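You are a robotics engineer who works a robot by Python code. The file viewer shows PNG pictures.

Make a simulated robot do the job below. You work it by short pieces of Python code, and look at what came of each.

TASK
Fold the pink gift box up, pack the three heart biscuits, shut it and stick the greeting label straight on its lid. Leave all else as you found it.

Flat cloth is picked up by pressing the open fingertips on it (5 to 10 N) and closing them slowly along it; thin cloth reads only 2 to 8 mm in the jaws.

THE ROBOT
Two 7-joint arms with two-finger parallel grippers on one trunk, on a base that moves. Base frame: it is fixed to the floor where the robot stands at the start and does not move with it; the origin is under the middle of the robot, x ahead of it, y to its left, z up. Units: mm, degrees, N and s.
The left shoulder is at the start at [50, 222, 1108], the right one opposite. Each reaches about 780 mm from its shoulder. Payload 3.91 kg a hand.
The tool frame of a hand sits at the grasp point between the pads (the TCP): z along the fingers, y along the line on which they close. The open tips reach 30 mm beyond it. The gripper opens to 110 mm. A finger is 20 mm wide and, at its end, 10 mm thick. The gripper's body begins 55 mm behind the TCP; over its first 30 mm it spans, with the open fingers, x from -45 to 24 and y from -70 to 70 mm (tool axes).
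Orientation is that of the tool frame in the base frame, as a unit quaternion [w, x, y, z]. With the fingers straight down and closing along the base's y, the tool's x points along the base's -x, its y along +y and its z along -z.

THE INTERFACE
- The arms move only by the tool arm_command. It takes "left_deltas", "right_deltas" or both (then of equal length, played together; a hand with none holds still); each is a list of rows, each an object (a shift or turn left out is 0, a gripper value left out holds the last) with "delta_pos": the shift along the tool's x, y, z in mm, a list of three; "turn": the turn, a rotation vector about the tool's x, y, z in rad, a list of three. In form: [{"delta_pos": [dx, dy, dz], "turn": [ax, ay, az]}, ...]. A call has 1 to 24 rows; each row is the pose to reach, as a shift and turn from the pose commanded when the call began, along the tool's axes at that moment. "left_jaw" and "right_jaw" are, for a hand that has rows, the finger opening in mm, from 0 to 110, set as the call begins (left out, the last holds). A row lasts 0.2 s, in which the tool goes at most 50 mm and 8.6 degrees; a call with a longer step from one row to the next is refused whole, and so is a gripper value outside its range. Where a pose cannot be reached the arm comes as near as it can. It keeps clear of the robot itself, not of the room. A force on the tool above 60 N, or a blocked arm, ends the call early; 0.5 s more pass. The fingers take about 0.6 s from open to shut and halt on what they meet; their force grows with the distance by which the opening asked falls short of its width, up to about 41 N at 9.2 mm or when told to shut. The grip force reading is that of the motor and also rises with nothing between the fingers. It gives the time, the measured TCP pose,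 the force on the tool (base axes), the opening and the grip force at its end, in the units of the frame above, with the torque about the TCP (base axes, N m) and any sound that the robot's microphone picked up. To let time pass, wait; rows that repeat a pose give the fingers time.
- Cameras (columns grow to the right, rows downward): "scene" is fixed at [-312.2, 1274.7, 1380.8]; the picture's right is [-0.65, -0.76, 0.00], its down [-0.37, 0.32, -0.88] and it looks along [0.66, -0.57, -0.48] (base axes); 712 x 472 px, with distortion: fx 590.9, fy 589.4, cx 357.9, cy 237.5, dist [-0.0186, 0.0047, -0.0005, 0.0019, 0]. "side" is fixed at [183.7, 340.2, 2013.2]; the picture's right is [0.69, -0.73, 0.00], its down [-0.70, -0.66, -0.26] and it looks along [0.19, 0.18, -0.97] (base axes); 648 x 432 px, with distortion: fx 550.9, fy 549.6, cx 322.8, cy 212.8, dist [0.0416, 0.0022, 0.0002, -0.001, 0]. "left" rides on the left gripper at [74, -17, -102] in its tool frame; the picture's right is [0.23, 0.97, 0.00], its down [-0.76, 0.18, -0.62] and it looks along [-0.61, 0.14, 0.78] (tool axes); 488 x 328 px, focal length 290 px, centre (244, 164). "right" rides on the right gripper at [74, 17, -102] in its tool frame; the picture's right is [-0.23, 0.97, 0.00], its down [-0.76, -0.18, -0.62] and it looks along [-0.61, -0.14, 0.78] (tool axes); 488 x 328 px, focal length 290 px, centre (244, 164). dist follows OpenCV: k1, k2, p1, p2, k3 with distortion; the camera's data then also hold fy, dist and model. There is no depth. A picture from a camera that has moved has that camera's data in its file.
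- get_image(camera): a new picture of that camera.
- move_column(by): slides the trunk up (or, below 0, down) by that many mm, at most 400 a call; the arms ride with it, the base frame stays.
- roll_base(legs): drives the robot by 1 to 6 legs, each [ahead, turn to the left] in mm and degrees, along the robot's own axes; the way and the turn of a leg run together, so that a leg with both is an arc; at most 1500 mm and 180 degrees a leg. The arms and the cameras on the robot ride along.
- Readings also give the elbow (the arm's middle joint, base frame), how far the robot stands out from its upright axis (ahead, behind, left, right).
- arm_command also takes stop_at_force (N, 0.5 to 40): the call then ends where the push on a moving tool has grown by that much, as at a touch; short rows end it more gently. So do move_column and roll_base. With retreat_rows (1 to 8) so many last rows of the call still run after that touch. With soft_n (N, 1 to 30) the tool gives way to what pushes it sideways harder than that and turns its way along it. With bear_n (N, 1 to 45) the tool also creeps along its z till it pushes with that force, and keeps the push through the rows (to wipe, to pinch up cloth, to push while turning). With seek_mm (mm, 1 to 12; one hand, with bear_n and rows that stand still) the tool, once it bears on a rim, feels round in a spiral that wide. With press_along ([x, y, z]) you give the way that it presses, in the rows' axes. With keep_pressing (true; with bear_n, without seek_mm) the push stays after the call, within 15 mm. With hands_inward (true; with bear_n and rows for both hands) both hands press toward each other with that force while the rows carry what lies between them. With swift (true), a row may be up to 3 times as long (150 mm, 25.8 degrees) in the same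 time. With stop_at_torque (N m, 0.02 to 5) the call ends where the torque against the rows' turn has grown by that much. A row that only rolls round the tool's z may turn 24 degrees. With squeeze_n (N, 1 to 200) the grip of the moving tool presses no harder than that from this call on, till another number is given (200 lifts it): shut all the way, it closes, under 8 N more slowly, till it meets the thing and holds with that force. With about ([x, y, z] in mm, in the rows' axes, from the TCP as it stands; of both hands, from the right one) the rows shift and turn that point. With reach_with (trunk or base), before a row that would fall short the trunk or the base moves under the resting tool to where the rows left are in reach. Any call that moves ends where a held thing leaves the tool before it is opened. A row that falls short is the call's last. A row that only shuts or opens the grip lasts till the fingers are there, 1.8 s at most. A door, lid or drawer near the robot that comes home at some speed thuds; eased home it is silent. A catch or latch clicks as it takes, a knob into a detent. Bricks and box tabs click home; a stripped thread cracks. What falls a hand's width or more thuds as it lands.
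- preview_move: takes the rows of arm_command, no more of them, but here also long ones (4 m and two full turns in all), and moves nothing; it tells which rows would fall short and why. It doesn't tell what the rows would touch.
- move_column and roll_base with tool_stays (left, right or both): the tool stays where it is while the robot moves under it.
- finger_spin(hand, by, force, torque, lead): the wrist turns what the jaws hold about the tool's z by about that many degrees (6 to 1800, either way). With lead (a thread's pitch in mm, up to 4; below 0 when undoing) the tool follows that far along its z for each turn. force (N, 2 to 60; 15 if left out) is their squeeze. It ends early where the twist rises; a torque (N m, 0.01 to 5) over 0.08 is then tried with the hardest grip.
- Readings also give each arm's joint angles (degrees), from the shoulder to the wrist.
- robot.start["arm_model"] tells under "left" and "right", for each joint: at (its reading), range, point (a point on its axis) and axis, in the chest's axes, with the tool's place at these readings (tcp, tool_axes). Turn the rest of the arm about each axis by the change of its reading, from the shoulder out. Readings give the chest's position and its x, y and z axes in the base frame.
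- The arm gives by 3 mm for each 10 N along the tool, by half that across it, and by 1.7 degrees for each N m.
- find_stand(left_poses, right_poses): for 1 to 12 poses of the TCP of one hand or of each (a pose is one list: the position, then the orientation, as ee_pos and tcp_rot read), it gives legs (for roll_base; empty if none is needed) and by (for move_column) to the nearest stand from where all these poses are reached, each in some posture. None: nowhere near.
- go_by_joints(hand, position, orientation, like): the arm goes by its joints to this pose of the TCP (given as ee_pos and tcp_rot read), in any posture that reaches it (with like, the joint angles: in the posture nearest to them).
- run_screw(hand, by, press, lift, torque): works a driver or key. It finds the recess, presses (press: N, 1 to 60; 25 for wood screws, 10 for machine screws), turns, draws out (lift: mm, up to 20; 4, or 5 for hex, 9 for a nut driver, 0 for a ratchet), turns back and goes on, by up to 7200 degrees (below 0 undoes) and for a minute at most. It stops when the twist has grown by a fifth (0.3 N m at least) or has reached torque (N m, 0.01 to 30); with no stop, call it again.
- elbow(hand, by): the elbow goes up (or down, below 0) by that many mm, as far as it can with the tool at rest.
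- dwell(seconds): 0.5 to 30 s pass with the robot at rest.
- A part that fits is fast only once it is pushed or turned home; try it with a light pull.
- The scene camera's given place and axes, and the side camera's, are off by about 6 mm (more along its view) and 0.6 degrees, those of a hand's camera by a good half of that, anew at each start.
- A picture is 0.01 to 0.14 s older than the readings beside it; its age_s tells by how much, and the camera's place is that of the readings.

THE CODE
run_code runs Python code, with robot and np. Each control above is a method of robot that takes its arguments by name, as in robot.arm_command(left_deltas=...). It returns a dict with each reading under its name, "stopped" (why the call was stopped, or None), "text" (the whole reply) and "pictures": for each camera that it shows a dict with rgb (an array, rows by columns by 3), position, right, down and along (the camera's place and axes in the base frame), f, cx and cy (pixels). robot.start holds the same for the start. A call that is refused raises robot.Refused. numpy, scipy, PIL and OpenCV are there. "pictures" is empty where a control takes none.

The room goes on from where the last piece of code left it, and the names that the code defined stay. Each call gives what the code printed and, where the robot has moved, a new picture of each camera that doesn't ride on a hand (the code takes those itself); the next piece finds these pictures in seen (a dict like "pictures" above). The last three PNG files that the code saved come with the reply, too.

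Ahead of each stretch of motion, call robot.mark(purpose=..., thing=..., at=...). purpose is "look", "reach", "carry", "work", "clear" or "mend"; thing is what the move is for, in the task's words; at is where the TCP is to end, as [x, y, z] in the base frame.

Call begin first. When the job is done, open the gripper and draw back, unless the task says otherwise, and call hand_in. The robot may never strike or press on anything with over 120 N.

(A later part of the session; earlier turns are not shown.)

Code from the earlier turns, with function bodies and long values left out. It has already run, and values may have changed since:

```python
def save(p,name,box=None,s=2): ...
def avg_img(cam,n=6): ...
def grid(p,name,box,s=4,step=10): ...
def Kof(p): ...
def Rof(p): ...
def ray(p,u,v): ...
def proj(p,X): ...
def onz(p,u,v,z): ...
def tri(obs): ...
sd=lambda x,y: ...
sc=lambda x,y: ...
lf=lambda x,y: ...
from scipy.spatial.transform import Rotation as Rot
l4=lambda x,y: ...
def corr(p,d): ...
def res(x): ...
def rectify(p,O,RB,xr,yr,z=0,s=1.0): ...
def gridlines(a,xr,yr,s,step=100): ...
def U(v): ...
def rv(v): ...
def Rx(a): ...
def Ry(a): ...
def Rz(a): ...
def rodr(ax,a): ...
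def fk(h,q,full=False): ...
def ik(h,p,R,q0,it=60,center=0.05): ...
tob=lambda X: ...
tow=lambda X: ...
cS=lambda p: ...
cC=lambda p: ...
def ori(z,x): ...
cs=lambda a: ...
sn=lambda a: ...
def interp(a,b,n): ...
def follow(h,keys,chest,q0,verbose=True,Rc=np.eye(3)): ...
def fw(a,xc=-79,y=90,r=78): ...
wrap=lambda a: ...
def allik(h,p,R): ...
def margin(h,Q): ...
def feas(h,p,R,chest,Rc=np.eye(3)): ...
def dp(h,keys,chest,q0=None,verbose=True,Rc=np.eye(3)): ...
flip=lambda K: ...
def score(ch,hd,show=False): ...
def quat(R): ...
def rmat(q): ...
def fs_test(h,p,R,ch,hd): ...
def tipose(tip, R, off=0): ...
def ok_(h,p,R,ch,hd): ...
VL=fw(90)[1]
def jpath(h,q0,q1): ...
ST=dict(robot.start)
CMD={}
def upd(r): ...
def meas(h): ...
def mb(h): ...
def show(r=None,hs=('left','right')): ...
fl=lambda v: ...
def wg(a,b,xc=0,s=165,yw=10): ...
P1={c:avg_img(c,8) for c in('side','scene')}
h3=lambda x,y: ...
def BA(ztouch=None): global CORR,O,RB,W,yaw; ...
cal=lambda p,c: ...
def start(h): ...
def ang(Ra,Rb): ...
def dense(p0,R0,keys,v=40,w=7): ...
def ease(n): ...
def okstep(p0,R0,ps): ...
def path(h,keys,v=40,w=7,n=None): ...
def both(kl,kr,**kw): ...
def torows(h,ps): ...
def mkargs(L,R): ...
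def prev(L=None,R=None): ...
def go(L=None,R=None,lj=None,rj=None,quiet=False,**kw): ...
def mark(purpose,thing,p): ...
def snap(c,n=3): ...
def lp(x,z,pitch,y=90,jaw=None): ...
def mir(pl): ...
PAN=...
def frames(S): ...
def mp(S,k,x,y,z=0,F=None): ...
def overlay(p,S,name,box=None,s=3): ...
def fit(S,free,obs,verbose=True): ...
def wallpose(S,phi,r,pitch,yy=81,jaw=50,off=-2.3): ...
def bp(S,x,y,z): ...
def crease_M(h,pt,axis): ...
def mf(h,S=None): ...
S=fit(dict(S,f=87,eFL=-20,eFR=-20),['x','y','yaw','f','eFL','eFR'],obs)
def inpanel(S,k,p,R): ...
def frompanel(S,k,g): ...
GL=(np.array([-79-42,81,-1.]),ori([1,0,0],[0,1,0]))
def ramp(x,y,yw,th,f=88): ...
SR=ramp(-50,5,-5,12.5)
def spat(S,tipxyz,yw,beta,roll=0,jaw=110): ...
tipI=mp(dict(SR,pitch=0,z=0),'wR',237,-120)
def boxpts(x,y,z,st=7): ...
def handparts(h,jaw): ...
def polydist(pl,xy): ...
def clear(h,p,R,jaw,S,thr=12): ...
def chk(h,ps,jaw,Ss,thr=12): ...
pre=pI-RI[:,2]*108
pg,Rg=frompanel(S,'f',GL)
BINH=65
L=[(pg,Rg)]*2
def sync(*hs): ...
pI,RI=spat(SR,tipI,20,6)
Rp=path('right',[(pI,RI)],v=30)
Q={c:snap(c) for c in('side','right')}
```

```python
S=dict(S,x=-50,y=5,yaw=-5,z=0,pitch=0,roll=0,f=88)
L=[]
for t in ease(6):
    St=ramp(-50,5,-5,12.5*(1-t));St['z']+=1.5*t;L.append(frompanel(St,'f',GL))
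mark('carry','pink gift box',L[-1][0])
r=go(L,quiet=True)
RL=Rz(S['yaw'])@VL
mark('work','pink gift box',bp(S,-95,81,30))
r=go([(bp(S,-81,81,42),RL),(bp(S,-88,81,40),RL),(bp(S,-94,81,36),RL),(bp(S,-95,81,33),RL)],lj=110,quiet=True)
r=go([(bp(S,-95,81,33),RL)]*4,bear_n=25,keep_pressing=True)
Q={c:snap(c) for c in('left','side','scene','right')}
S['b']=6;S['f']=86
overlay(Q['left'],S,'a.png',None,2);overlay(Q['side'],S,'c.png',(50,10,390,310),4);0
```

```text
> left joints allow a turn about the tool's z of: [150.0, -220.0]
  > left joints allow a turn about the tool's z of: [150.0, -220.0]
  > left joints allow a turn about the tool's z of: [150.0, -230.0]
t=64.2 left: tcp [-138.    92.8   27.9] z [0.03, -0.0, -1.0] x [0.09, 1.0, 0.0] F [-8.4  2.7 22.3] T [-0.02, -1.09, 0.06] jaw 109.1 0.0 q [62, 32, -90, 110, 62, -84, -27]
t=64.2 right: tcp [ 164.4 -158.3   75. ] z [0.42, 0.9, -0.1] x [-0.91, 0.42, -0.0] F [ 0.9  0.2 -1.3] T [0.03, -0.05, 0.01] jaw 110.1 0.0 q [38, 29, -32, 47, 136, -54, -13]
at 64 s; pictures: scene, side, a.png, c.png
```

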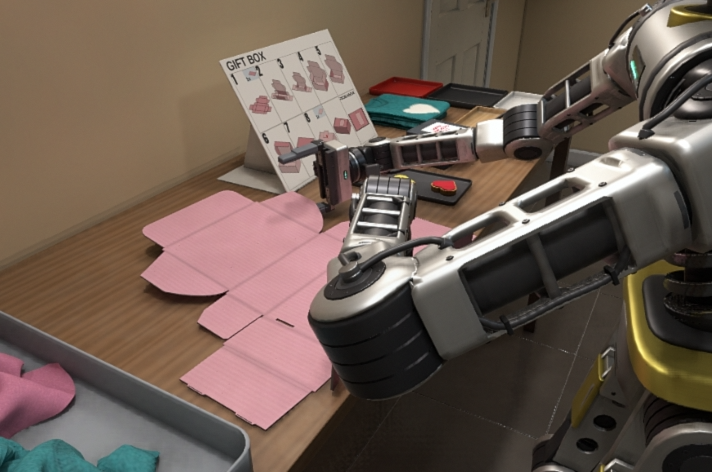

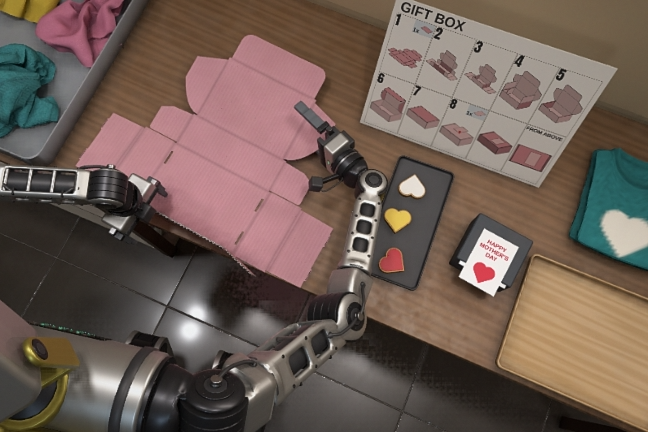

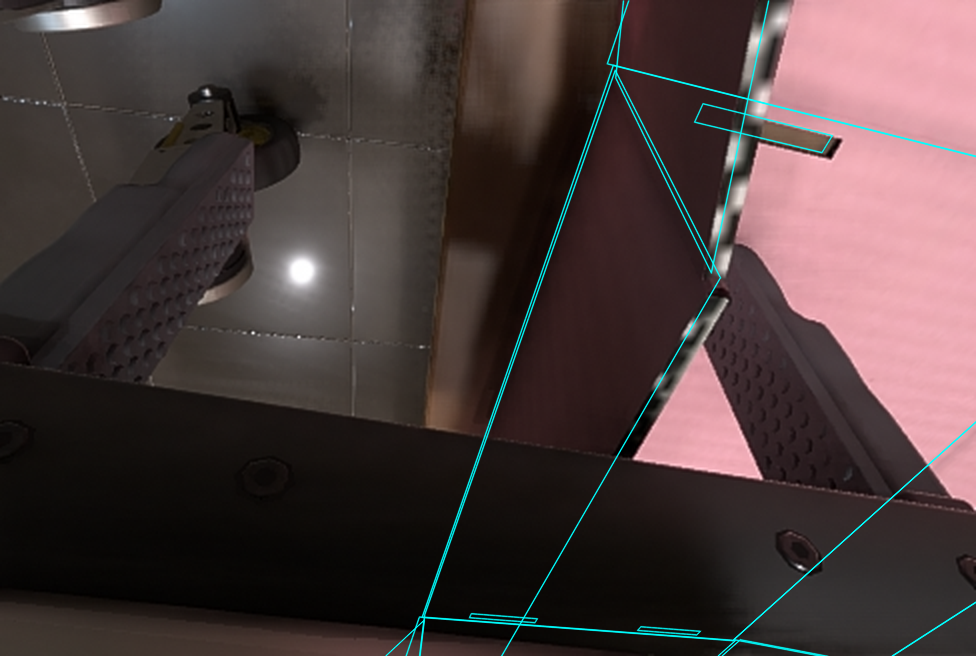

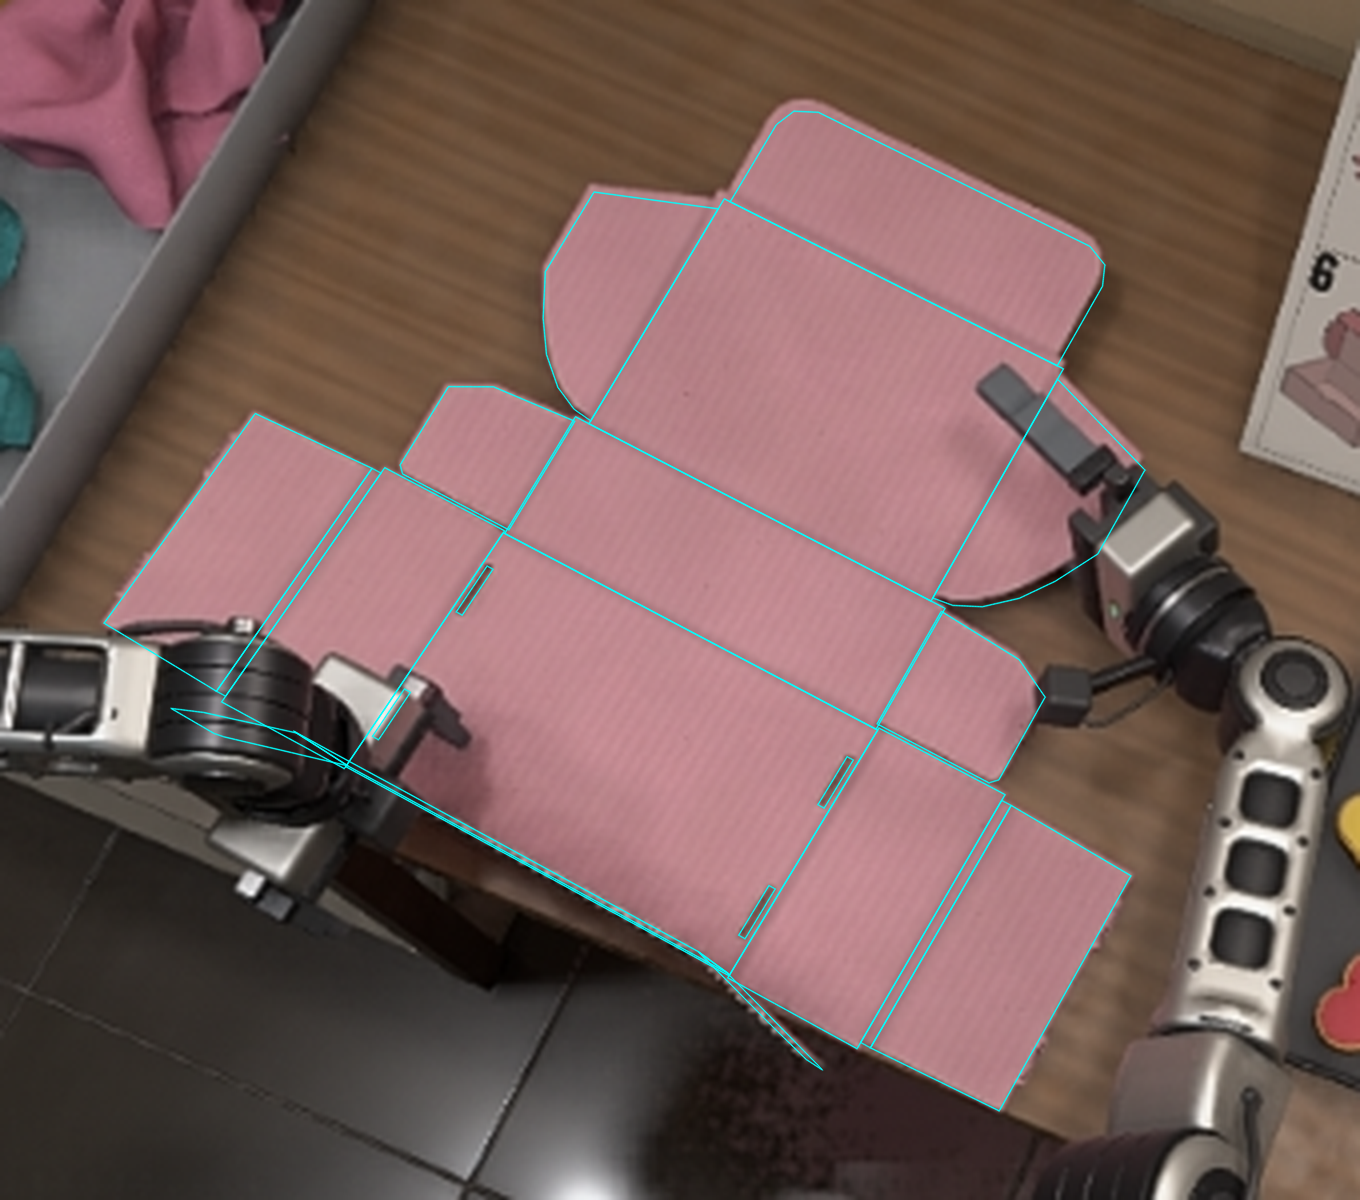

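```python
S=dict(S,x=-49.5,y=4.5,yaw=-4.8)
def lidopen(S,a,yw,beta,X=229,Y=-106,jaw=110):
    R=Rz(-yw)@Rx(-beta)@ori([0,1,0],[-1,0,0]);return frompanel(dict(S,b=a,lid=0),'lid',(tipose([X,Y,-2.3],R,-jaw/2),R))
GW=(np.array([229,-136,-1.]),ori([0,1,0],[-1,0,0]))
Rp=[lidopen(S,a,yw,b,X,Y) for a,yw,b,X,Y in [(10,19,4,237,-119),(15,16,2,235,-116),(21,12,1,233,-112),(28,8,0,231,-109),(35,4,0,230,-107),(41,1,0,229,-106)]]
print(okstep(*start('right'),Rp))
Rp2=interp(Rp[-1],frompanel(dict(S,b=63,lid=0),'lid',GW),3)
chk('right',Rp,110,[dict(S,b=a) for a in(10,15,21,28,35,41)],6);prev(R=Rp+Rp2)
mark('work','pink gift box back wall',Rp2[-1][0])
r=go(R=Rp,quiet=True)
r=go(R=Rp2+[Rp2[-1]]*2,rj=0);print(mf('right',S))
Q={c:snap(c) for c in('side','scene','right')}
S['b']=63
overlay(Q['scene'],S,'b.png',(100,100,520,450),3);overlay(Q['side'],S,'c.png',(50,10,390,310),4);0
```

```text
False
right 0 [('f-', 'lid', 3), ('f-', 'wR', -1)]
right 1 [('f-', 'lid', 1), ('f-', 'wR', -1)]
right 2 [('f-', 'lid', 0), ('f-', 'wR', -1)]
right 3 [('f-', 'lid', 0), ('f-', 'wR', 0)]
right 4 [('f-', 'lid', 0), ('f-', 'wR', 0)]
right 5 [('f-', 'lid', 0), ('f-', 'wR', 0)]
PREVIEW 0 9 every row is in reach
Traceback (most recent call last):
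  File "code41", line 11, in <module>
    r=go(R=Rp,quiet=True)
  File "code20", line 57, in go
    r=upd(robot.arm_command(**a,**kw))
          ~~~~~~~~~~~~~~~~~^^^^^^^^^^
Refused: row 1 steps farther than a row can; nothing moved
at 64 s; pictures: scene, side
```

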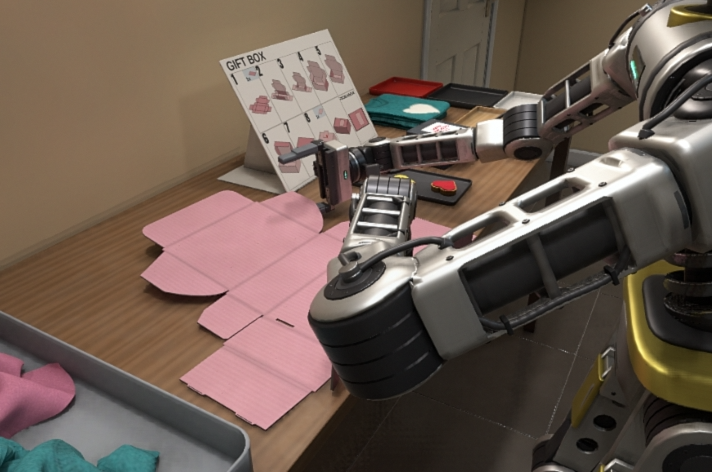

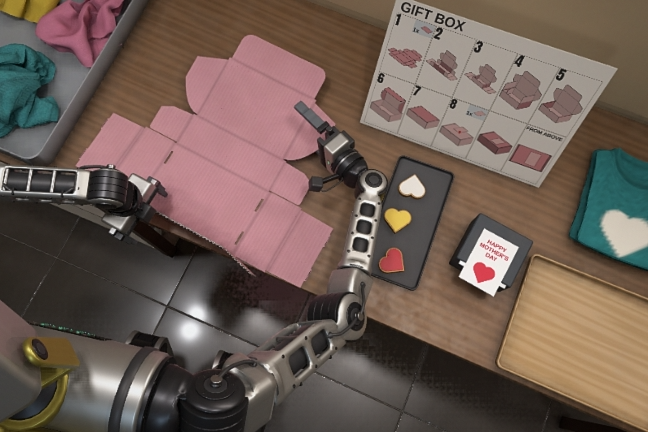

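```python
Rp=path('right',Rp,v=30,w=6.5)
r=go(R=Rp,quiet=True)
r=go(R=Rp2+[Rp2[-1]]*2,rj=0);print(mf('right',S))
Q={c:snap(c) for c in('side','scene','right')}
S['b']=63
overlay(Q['scene'],S,'b.png',(100,100,520,450),3);overlay(Q['side'],S,'c.png',(50,10,390,310),4);0
```

```text
> right joints allow a turn about the tool's z of: [230.0, -130.0]
  > right joints allow a turn about the tool's z of: [250.0, -110.0]
t=67.4 left: tcp [-137.6   91.5   27.2] z [0.04, -0.0, -1.0] x [0.08, 1.0, 0.0] F [-6.9  3.8 24.1] T [-0.03, -1.19, 0.25] jaw 109.1 0.0 q [62, 32, -90, 110, 61, -84, -26]
t=67.4 right: tcp [  85.6 -146.3  135.4] z [0.09, 1.0, 0.0] x [-0.44, 0.04, -0.9] F [ 3.2 -2.7  1.8] T [0.03, -0.21, -0.13] jaw 2.3 40.9 q [31, 32, -22, 63, 130, -72, -67]
[3.94, -3.45, 0.31]
at 67 s; pictures: scene, side, b.png, c.png
```

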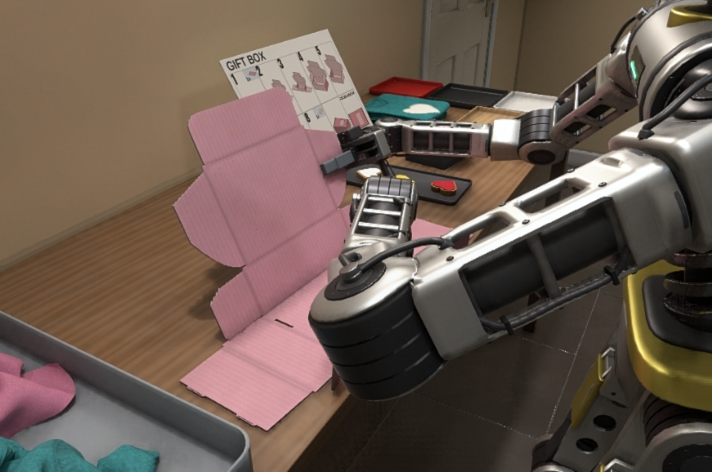

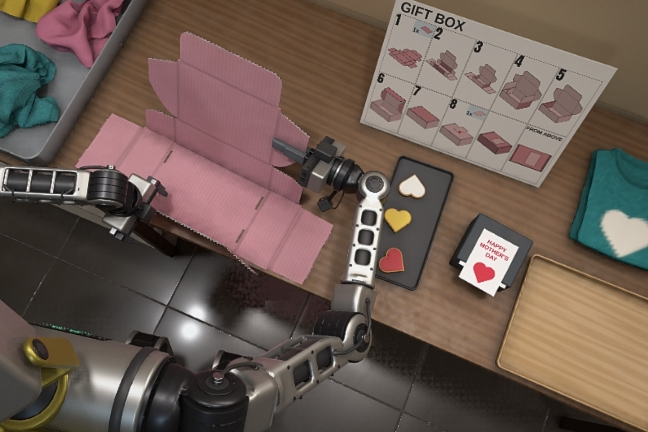

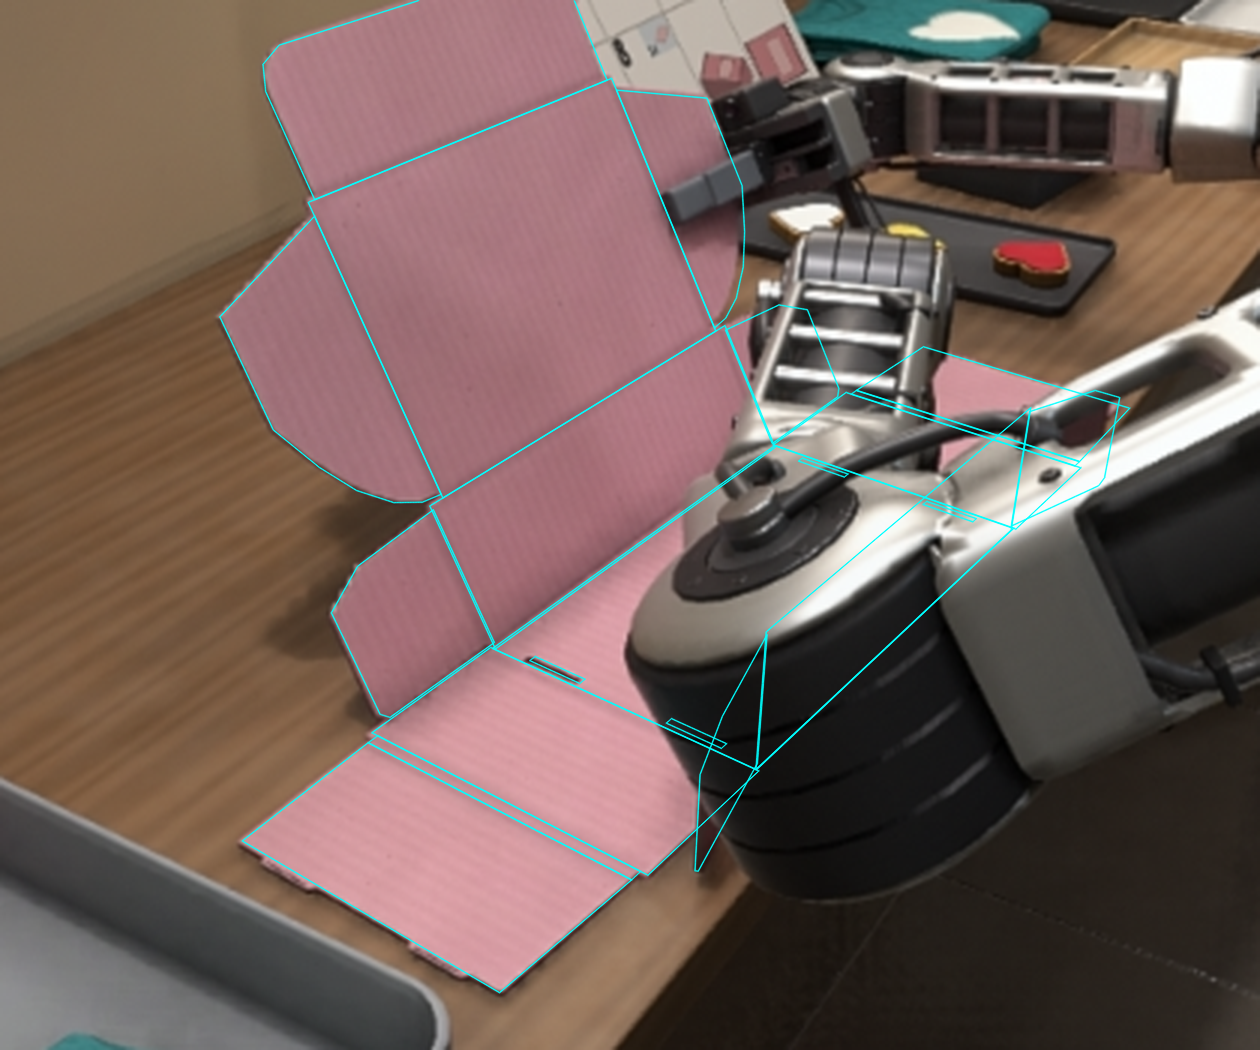

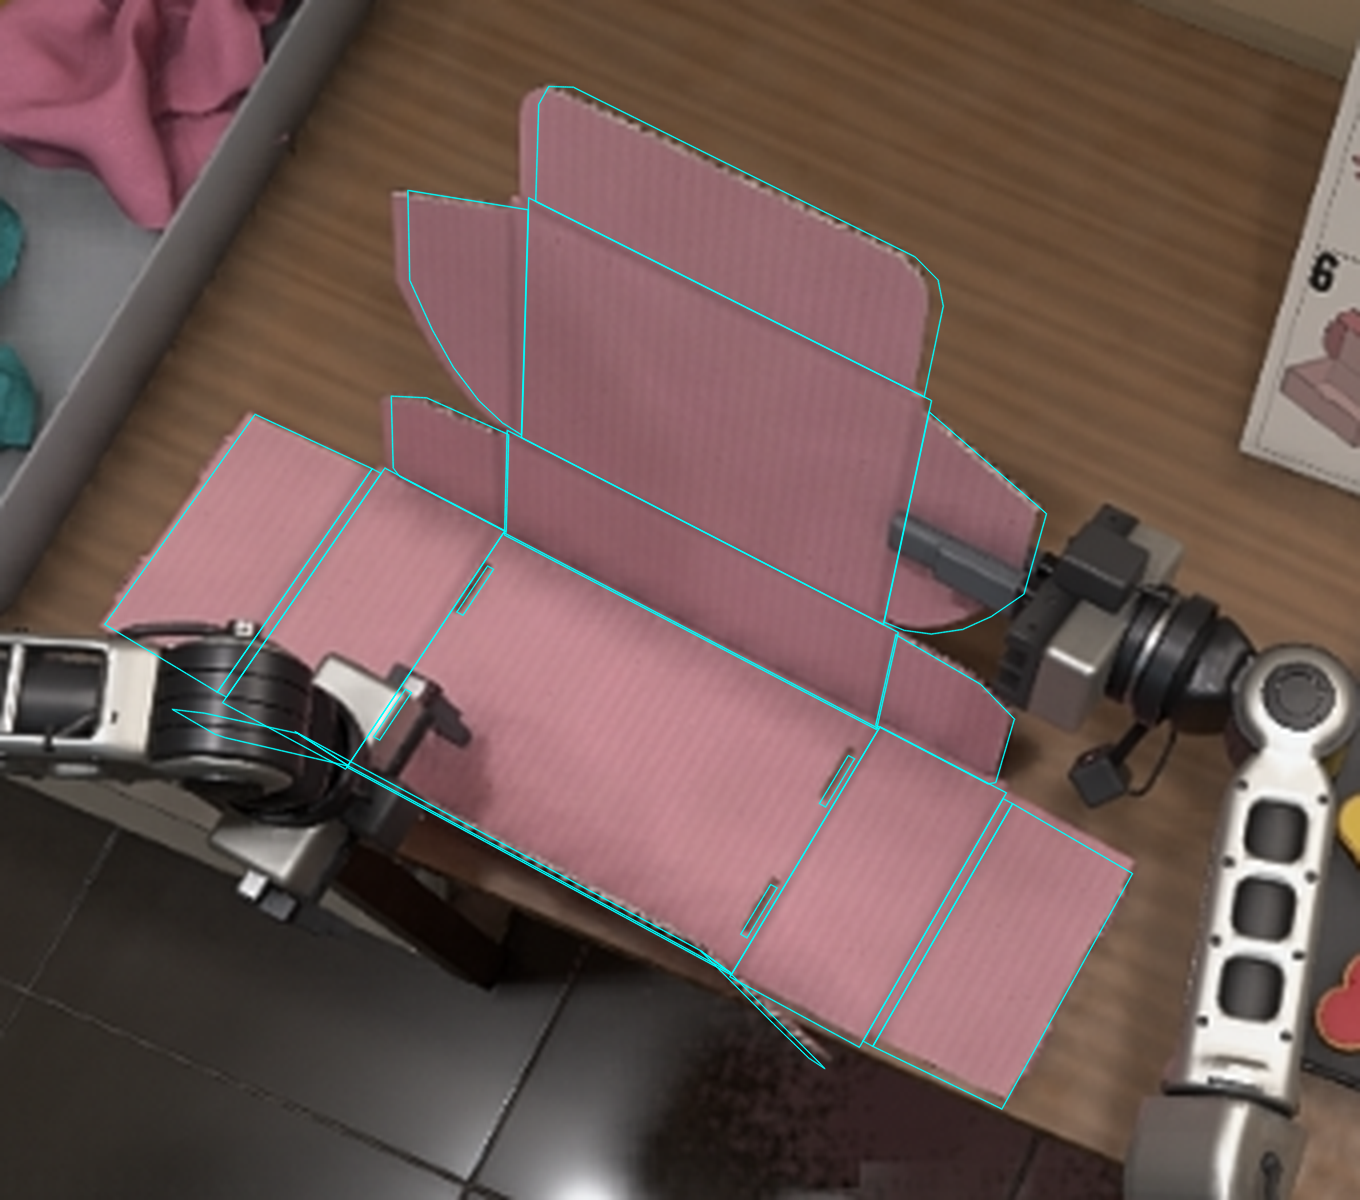

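```python
save(Q['side'],'a.png',(70,10,370,290),5);save(Q['scene'],'b.png',(140,70,480,440),4)
```

```text
at 67 s; pictures: a.png, b.png
```

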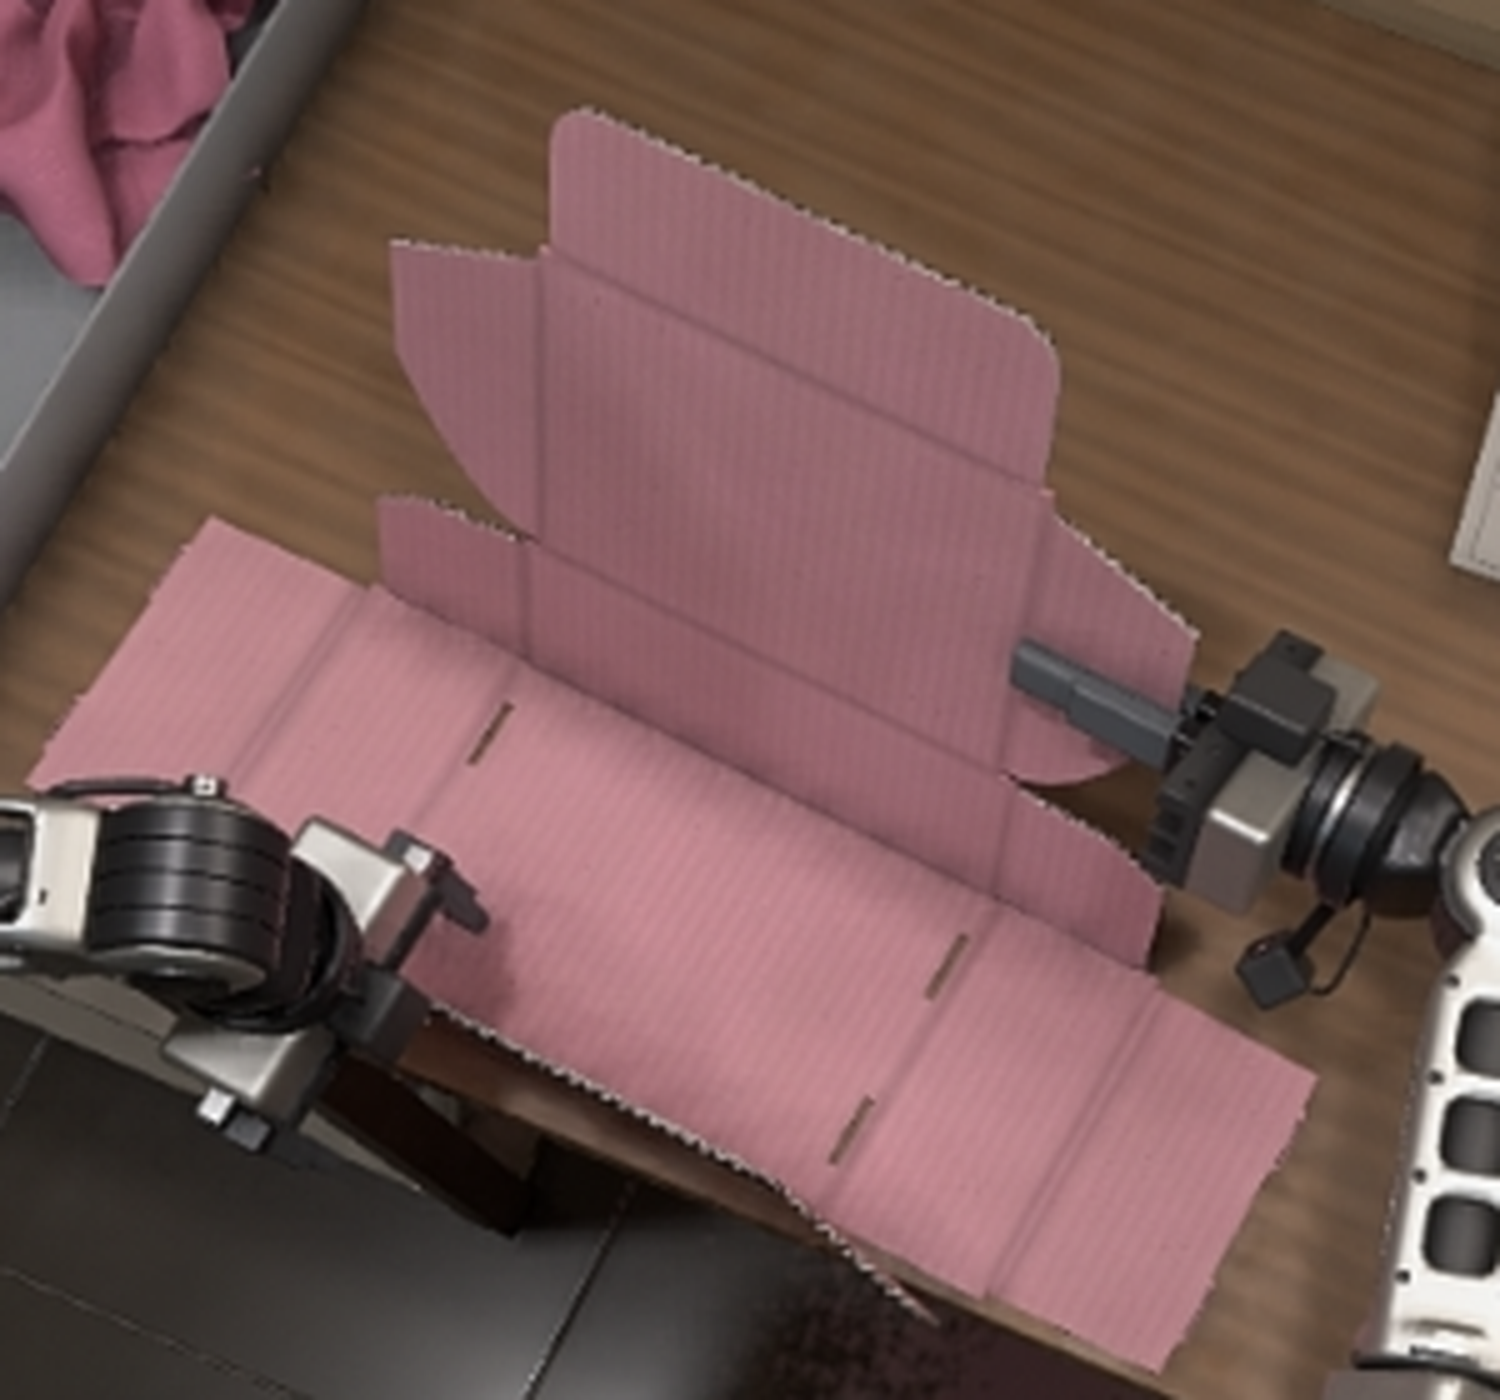

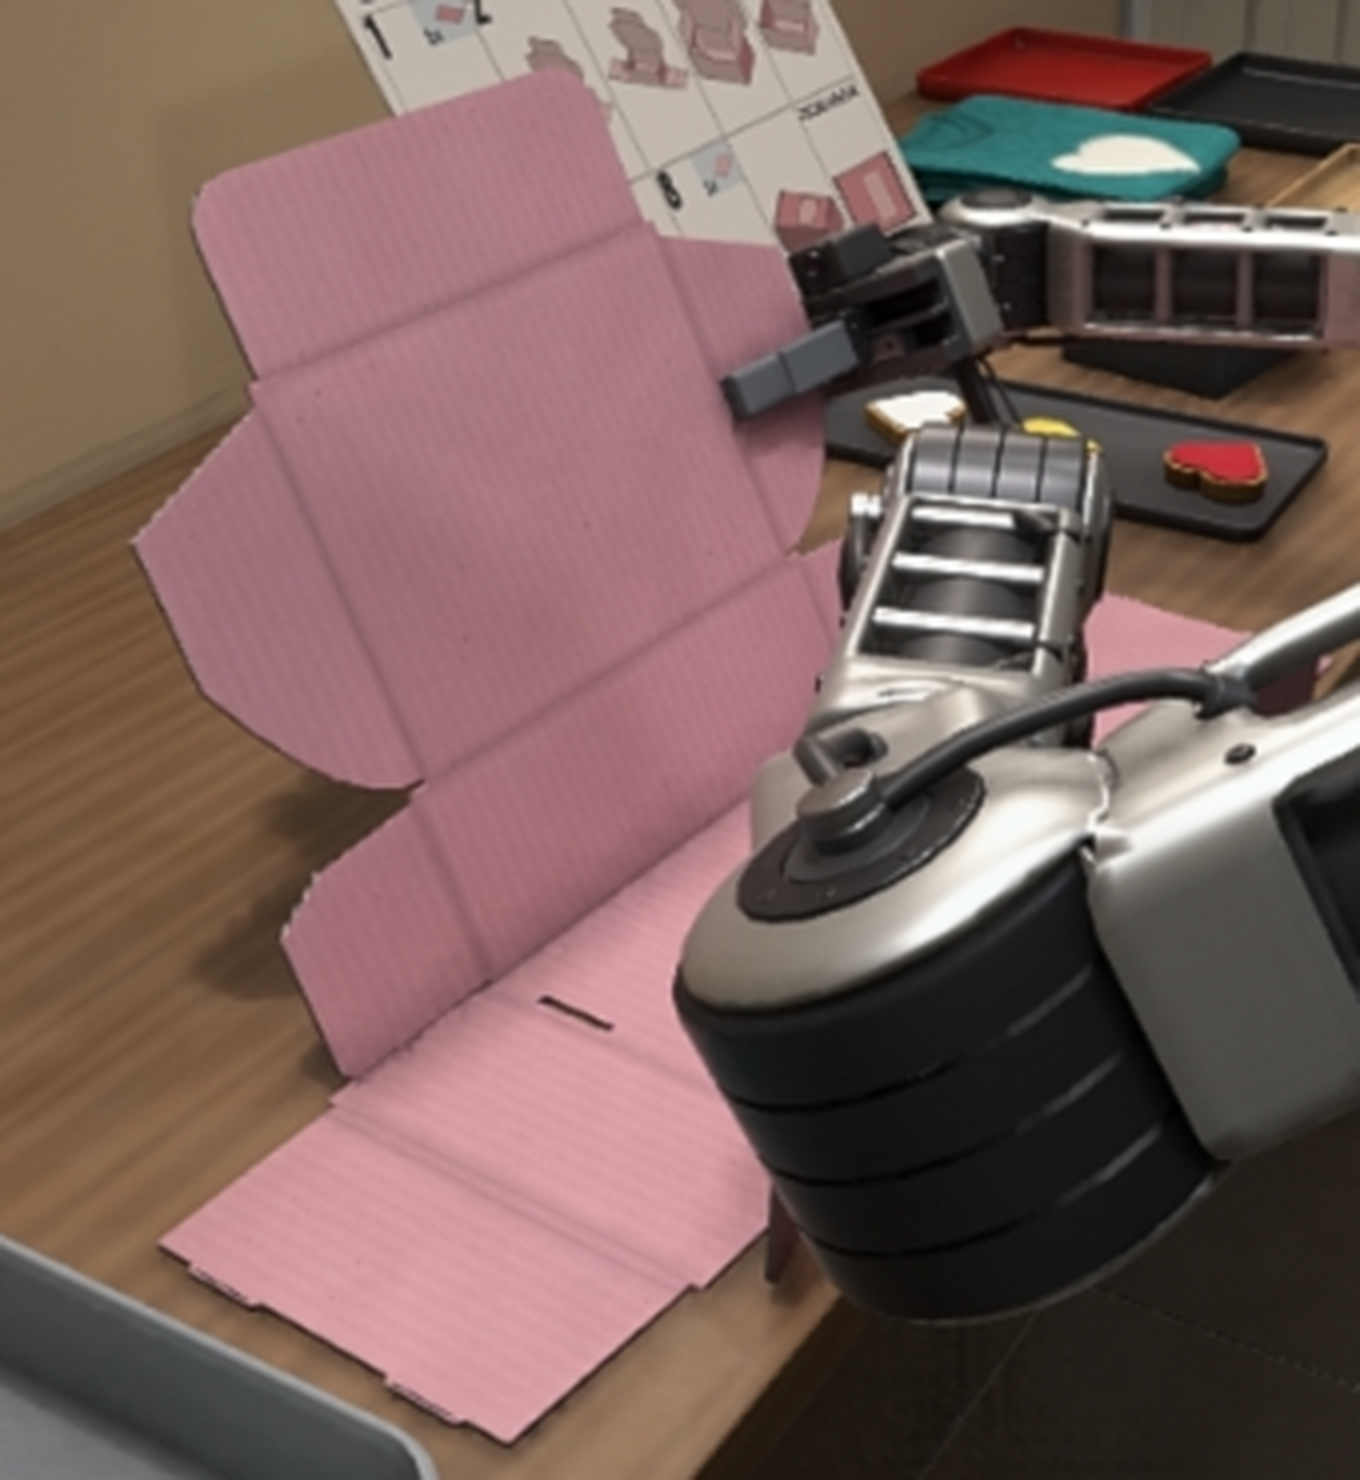

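```python
A_,B_=Q['side'],Q['scene'];sc2=lambda x,y:(140+x/4-.5,70+y/4-.5)
obs=[(A_,'wR',(280.5,-181.5),sd(1197,637)),(A_,'wL',(280.5,181.5),sd(391,244)),(A_,'iR',(-73,-284.5),sd(1159,1372)),(A_,'iR',(73,-284.5),sd(1318,1076)),(A_,'iL',(73,284.5),sd(213,516)),(A_,'base',(41.8,117),sd(491,734)),(A_,'base',(-41.8,-117),sd(852,1131)),(A_,'base',(41.8,-117),sd(948,967)),
(A_,'lid',(312,112),sd(543,249)),(A_,'lid',(312,-112),sd(1051,492)),(A_,'eBL',(139,195),sd(378,501)),
(B_,'iL',(-73,284.5),sc2(510,1441)),(B_,'iL',(73,284.5),sc2(159,1242)),(B_,'wL',(280.5,181.5),sc2(135,541)),(B_,'base',(41.8,117),sc2(576,1013)),(B_,'lid',(312,112),sc2(251,383)),(B_,'lid',(312,-112),sc2(651,220)),(B_,'eBL',(139,195),sc2(284,940))]
S2=fit(S,['x','y','z','yaw','pitch','roll','b','lid','oL','oR'],obs)
g=inpanel(S2,'lid',*mb('right'));print(g[0],np.degrees(Rot.from_matrix(g[1]@GW[1].T).as_rotvec()))
print([mp(S2,'base',x,y) for x in(-79,79) for y in(-122,122)])
```

```text
{'x': -46.8, 'y': 5.2, 'z': 0.4, 'yaw': -4.0, 'pitch': -0.1, 'roll': -0.1, 'b': 67.5, 'lid': -4.5, 'oL': 0.5, 'oR': -0.2} res [0.4 0.6 0.1 0.  0.3 0.1 0.4 0.3 0.2 0.8 0.6 0.2 0.2 0.2 0.4 1.  0.5 0.3]
[ 229.  -142.2   -2.8] [-0.7 -0.5 -0.6]
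[array([-134.1, -111. ,    0.5]), array([-117.1,  132.4,    0.1]), array([  23.5, -122. ,    0.8]), array([ 40.5, 121.4,   0.4])]
at 67 s; pictures: none, as the robot has not moved
```

```python
S=dict(S2,z=0,pitch=0,roll=0,oL=0,oR=0)
GW=inpanel(S,'lid',*start('right'));print(GW[0])
seq1=[(72,-5),(79,-6),(86,-7),(93,-9),(100,-11),(107,-14),(112,-16)];seq2=[(116,-18),(120,-20),(124,-22),(128,-24),(131,-26),(134,-27)]
Ss=[dict(S,b=a,lid=l) for a,l in seq1+seq2];Rp=[frompanel(s_,'lid',GW) for s_ in Ss]
chk('right',Rp[-1:],2.5,Ss[-1:],25);chk('left',[mb('left')],110,Ss[-1:],30);prev(R=Rp)
mark('work','pink gift box back wall',Rp[-1][0])
r=go(R=Rp[:7])
if not r['stopped'] and np.linalg.norm(ST['right_ft_force'])<20:
    r=go(R=Rp[7:],stop_at_force=22)
Q={c:snap(c) for c in('side','scene','right')}
overlay(Q['scene'],Ss[-1],'b.png',(140,50,480,440),3);overlay(Q['side'],Ss[-1],'c.png',(50,10,390,310),4);0
```

```text
[ 227.2 -139.    -3.2]
right 0 [('f+', 'lid', 0), ('f+', 'wR', -1), ('f-', 'lid', 3), ('f-', 'wR', 2), ('body', 'wR', 12), ('cam', 'table', 19), ('cam', 'sR', 23), ('cam', 'iR', 17)]
left 0 [('f+', 'table', 2), ('f+', 'base', 0), ('body', 'f', 5), ('body', 'lid', 26), ('body', 'eFL', 17), ('body', 'wL', 28), ('wrist', 'flap', 17)]
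PREVIEW 0 13 every row is in reach
  > right joints allow a turn about the tool's z of: [290.0, -90.0]
t=69.2 left: tcp [-137.7   91.6   27.1] z [0.04, -0.0, -1.0] x [0.08, 1.0, 0.0] F [-5.9  3.6 23.9] T [-0.02, -1.17, 0.18] jaw 109.1 0.0 q [62, 32, -90, 110, 61, -84, -26]
t=69.2 right: tcp [ -13.1 -140.   145.6] z [0.08, 1.0, 0.01] x [0.14, -0.0, -0.99] F [ 3.  -4.4  5.6] T [-0.09, -0.5, -0.18] jaw 2.3 40.8 q [9, 37, -13, 93, 127, -62, -94]
  > right joints allow a turn about the tool's z of: [300.0, -70.0]
t=71.3 left: tcp [-137.6   91.7   26.9] z [0.04, -0.0, -1.0] x [0.08, 1.0, 0.0] F [-7.   3.5 25.2] T [-0.02, -1.24, 0.19] jaw 109.1 0.1 q [62, 32, -90, 110, 61, -84, -26]
t=71.3 right: tcp [ -51.1 -137.4  129. ] z [0.08, 1.0, 0.01] x [0.32, -0.01, -0.95] F [ 0.8 -3.9  9.6] T [-0.17, -0.57, -0.18] jaw 2.5 40.8 q [1, 36, -10, 99, 125, -62, -106]
at 71 s; pictures: scene, side, b.png, c.png
```

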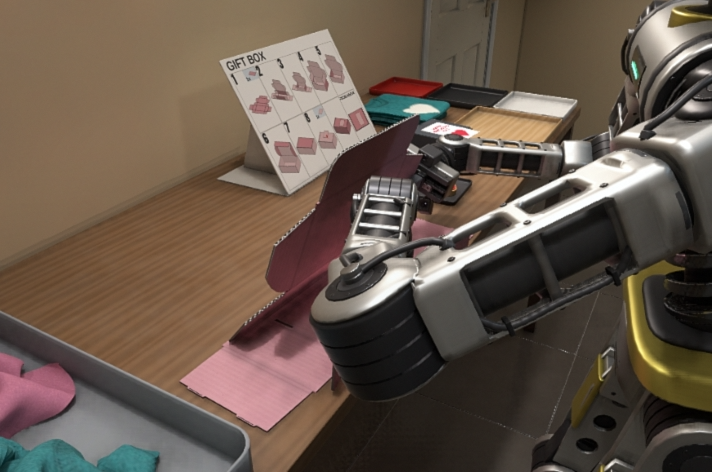

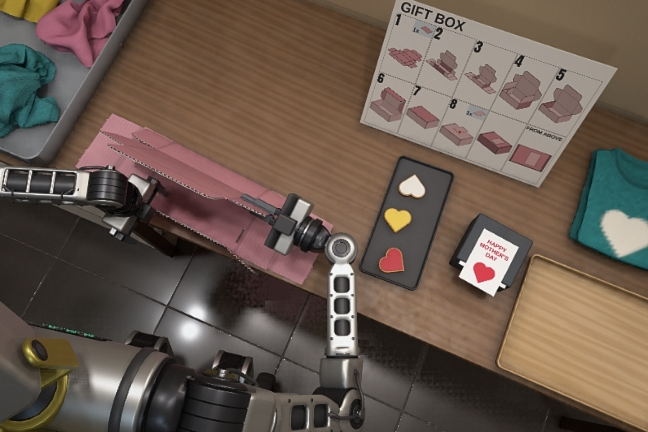

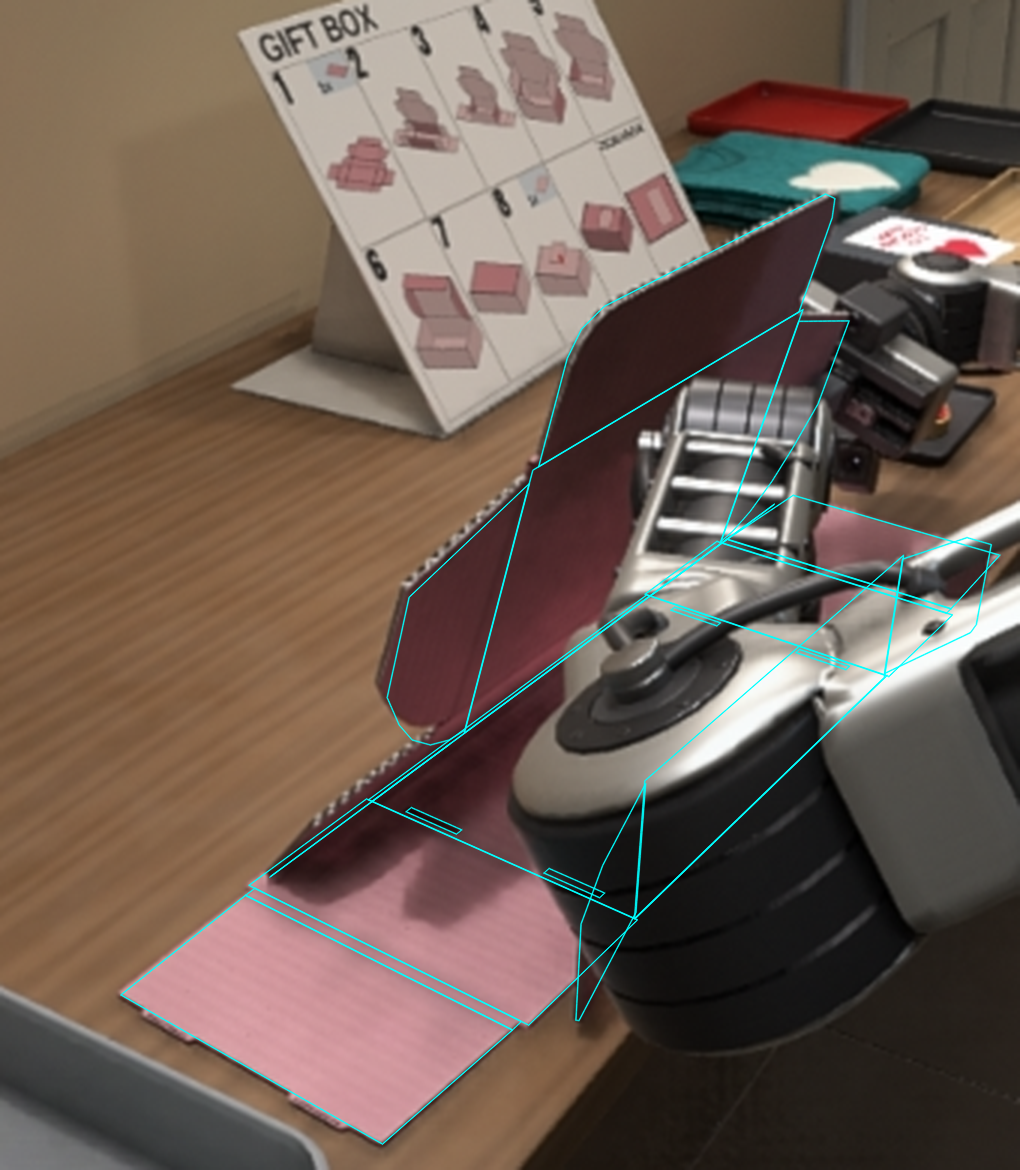

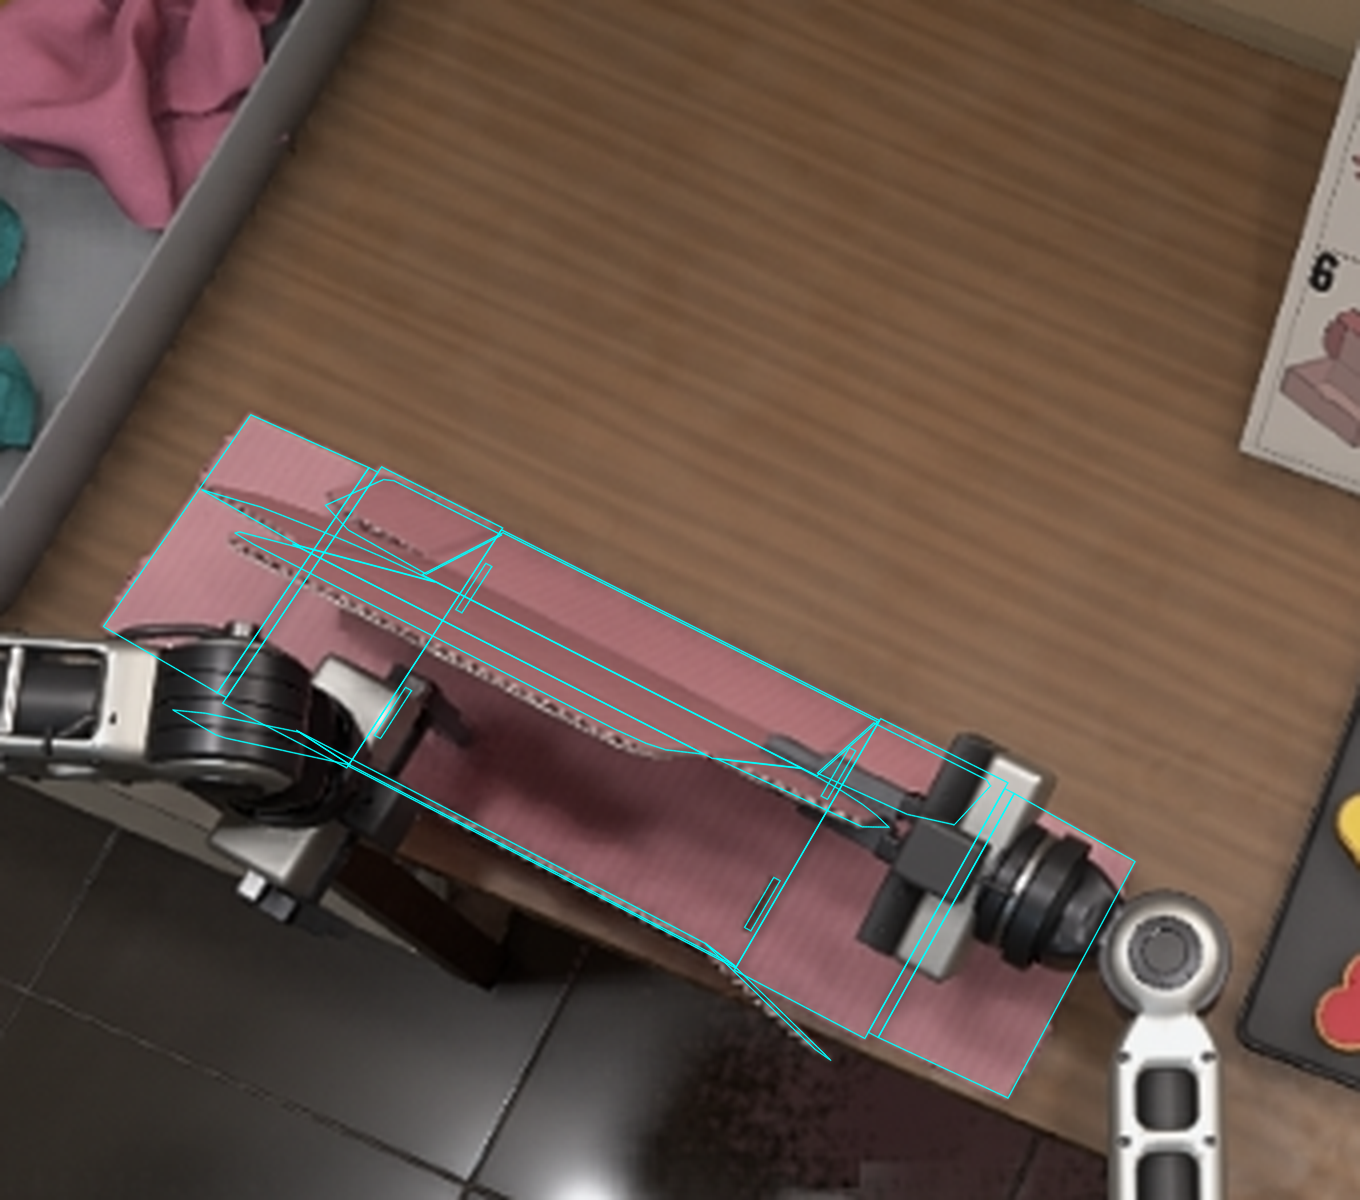

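```python
s3=lambda x,y:(140+x/3-.5,50+y/3-.5);d4=lambda x,y:(50+x/4-.5,10+y/4-.5)
S2=fit(dict(S,b=127,lid=-17),['b','lid'],[(Q['scene'],'wL',(280.5,181.5,-1),s3(404,583)),(Q['scene'],'eBL',(139,195,-1),s3(315,822)),(Q['side'],'eBL',(139,195,-1),d4(326,497)),(Q['side'],'wL',(280.5,181.5,-1),d4(199,489))])
Rp=[frompanel(dict(S,b=a,lid=l),'lid',GW) for a,l in [(137,-31),(140,-35),(143,-39)]]
print([p for p,_ in Rp]);chk('right',Rp[-1:],2.5,dict(S,b=137,lid=-28),14)
r=go(R=Rp,stop_at_force=16)
Q={c:snap(c) for c in('side','scene')}
overlay(Q['scene'],dict(S,b=135,lid=-26),'b.png',(140,50,480,440),3);overlay(Q['side'],dict(S,b=135,lid=-26),'c.png',(50,10,390,310),4);0
```

```text
{'b': 128.3, 'lid': -18.8} res [1.4 1.5 0.9 1.6]
[array([ -52. , -133.7,  120.1]), array([ -53.6, -133.6,  117.3]), array([ -54.9, -133.5,  114.4])]
right 0 [('f+', 'lid', -1), ('f+', 'wR', -1), ('f-', 'lid', 1), ('f-', 'wR', 0), ('body', 'wR', 12), ('cam', 'table', 11), ('cam', 'iR', 9)]
  > right joints allow a turn about the tool's z of: [300.0, -70.0]
t=72.3 left: tcp [-137.6   91.7   26.9] z [0.04, -0.0, -1.0] x [0.08, 1.0, 0.0] F [-5.7  3.1 24.4] T [-0.04, -1.2, 0.2] jaw 109.1 0.1 q [62, 32, -90, 110, 61, -84, -26]
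t=72.3 right: tcp [ -56.9 -136.1  121. ] z [0.08, 1.0, 0.01] x [0.28, -0.01, -0.96] F [-0.5 -3.5 12.3] T [-0.26, -0.58, -0.21] jaw 2.5 41.4 q [-1, 36, -10, 99, 125, -61, -105]
at 73 s; pictures: scene, side, b.png, c.png
```

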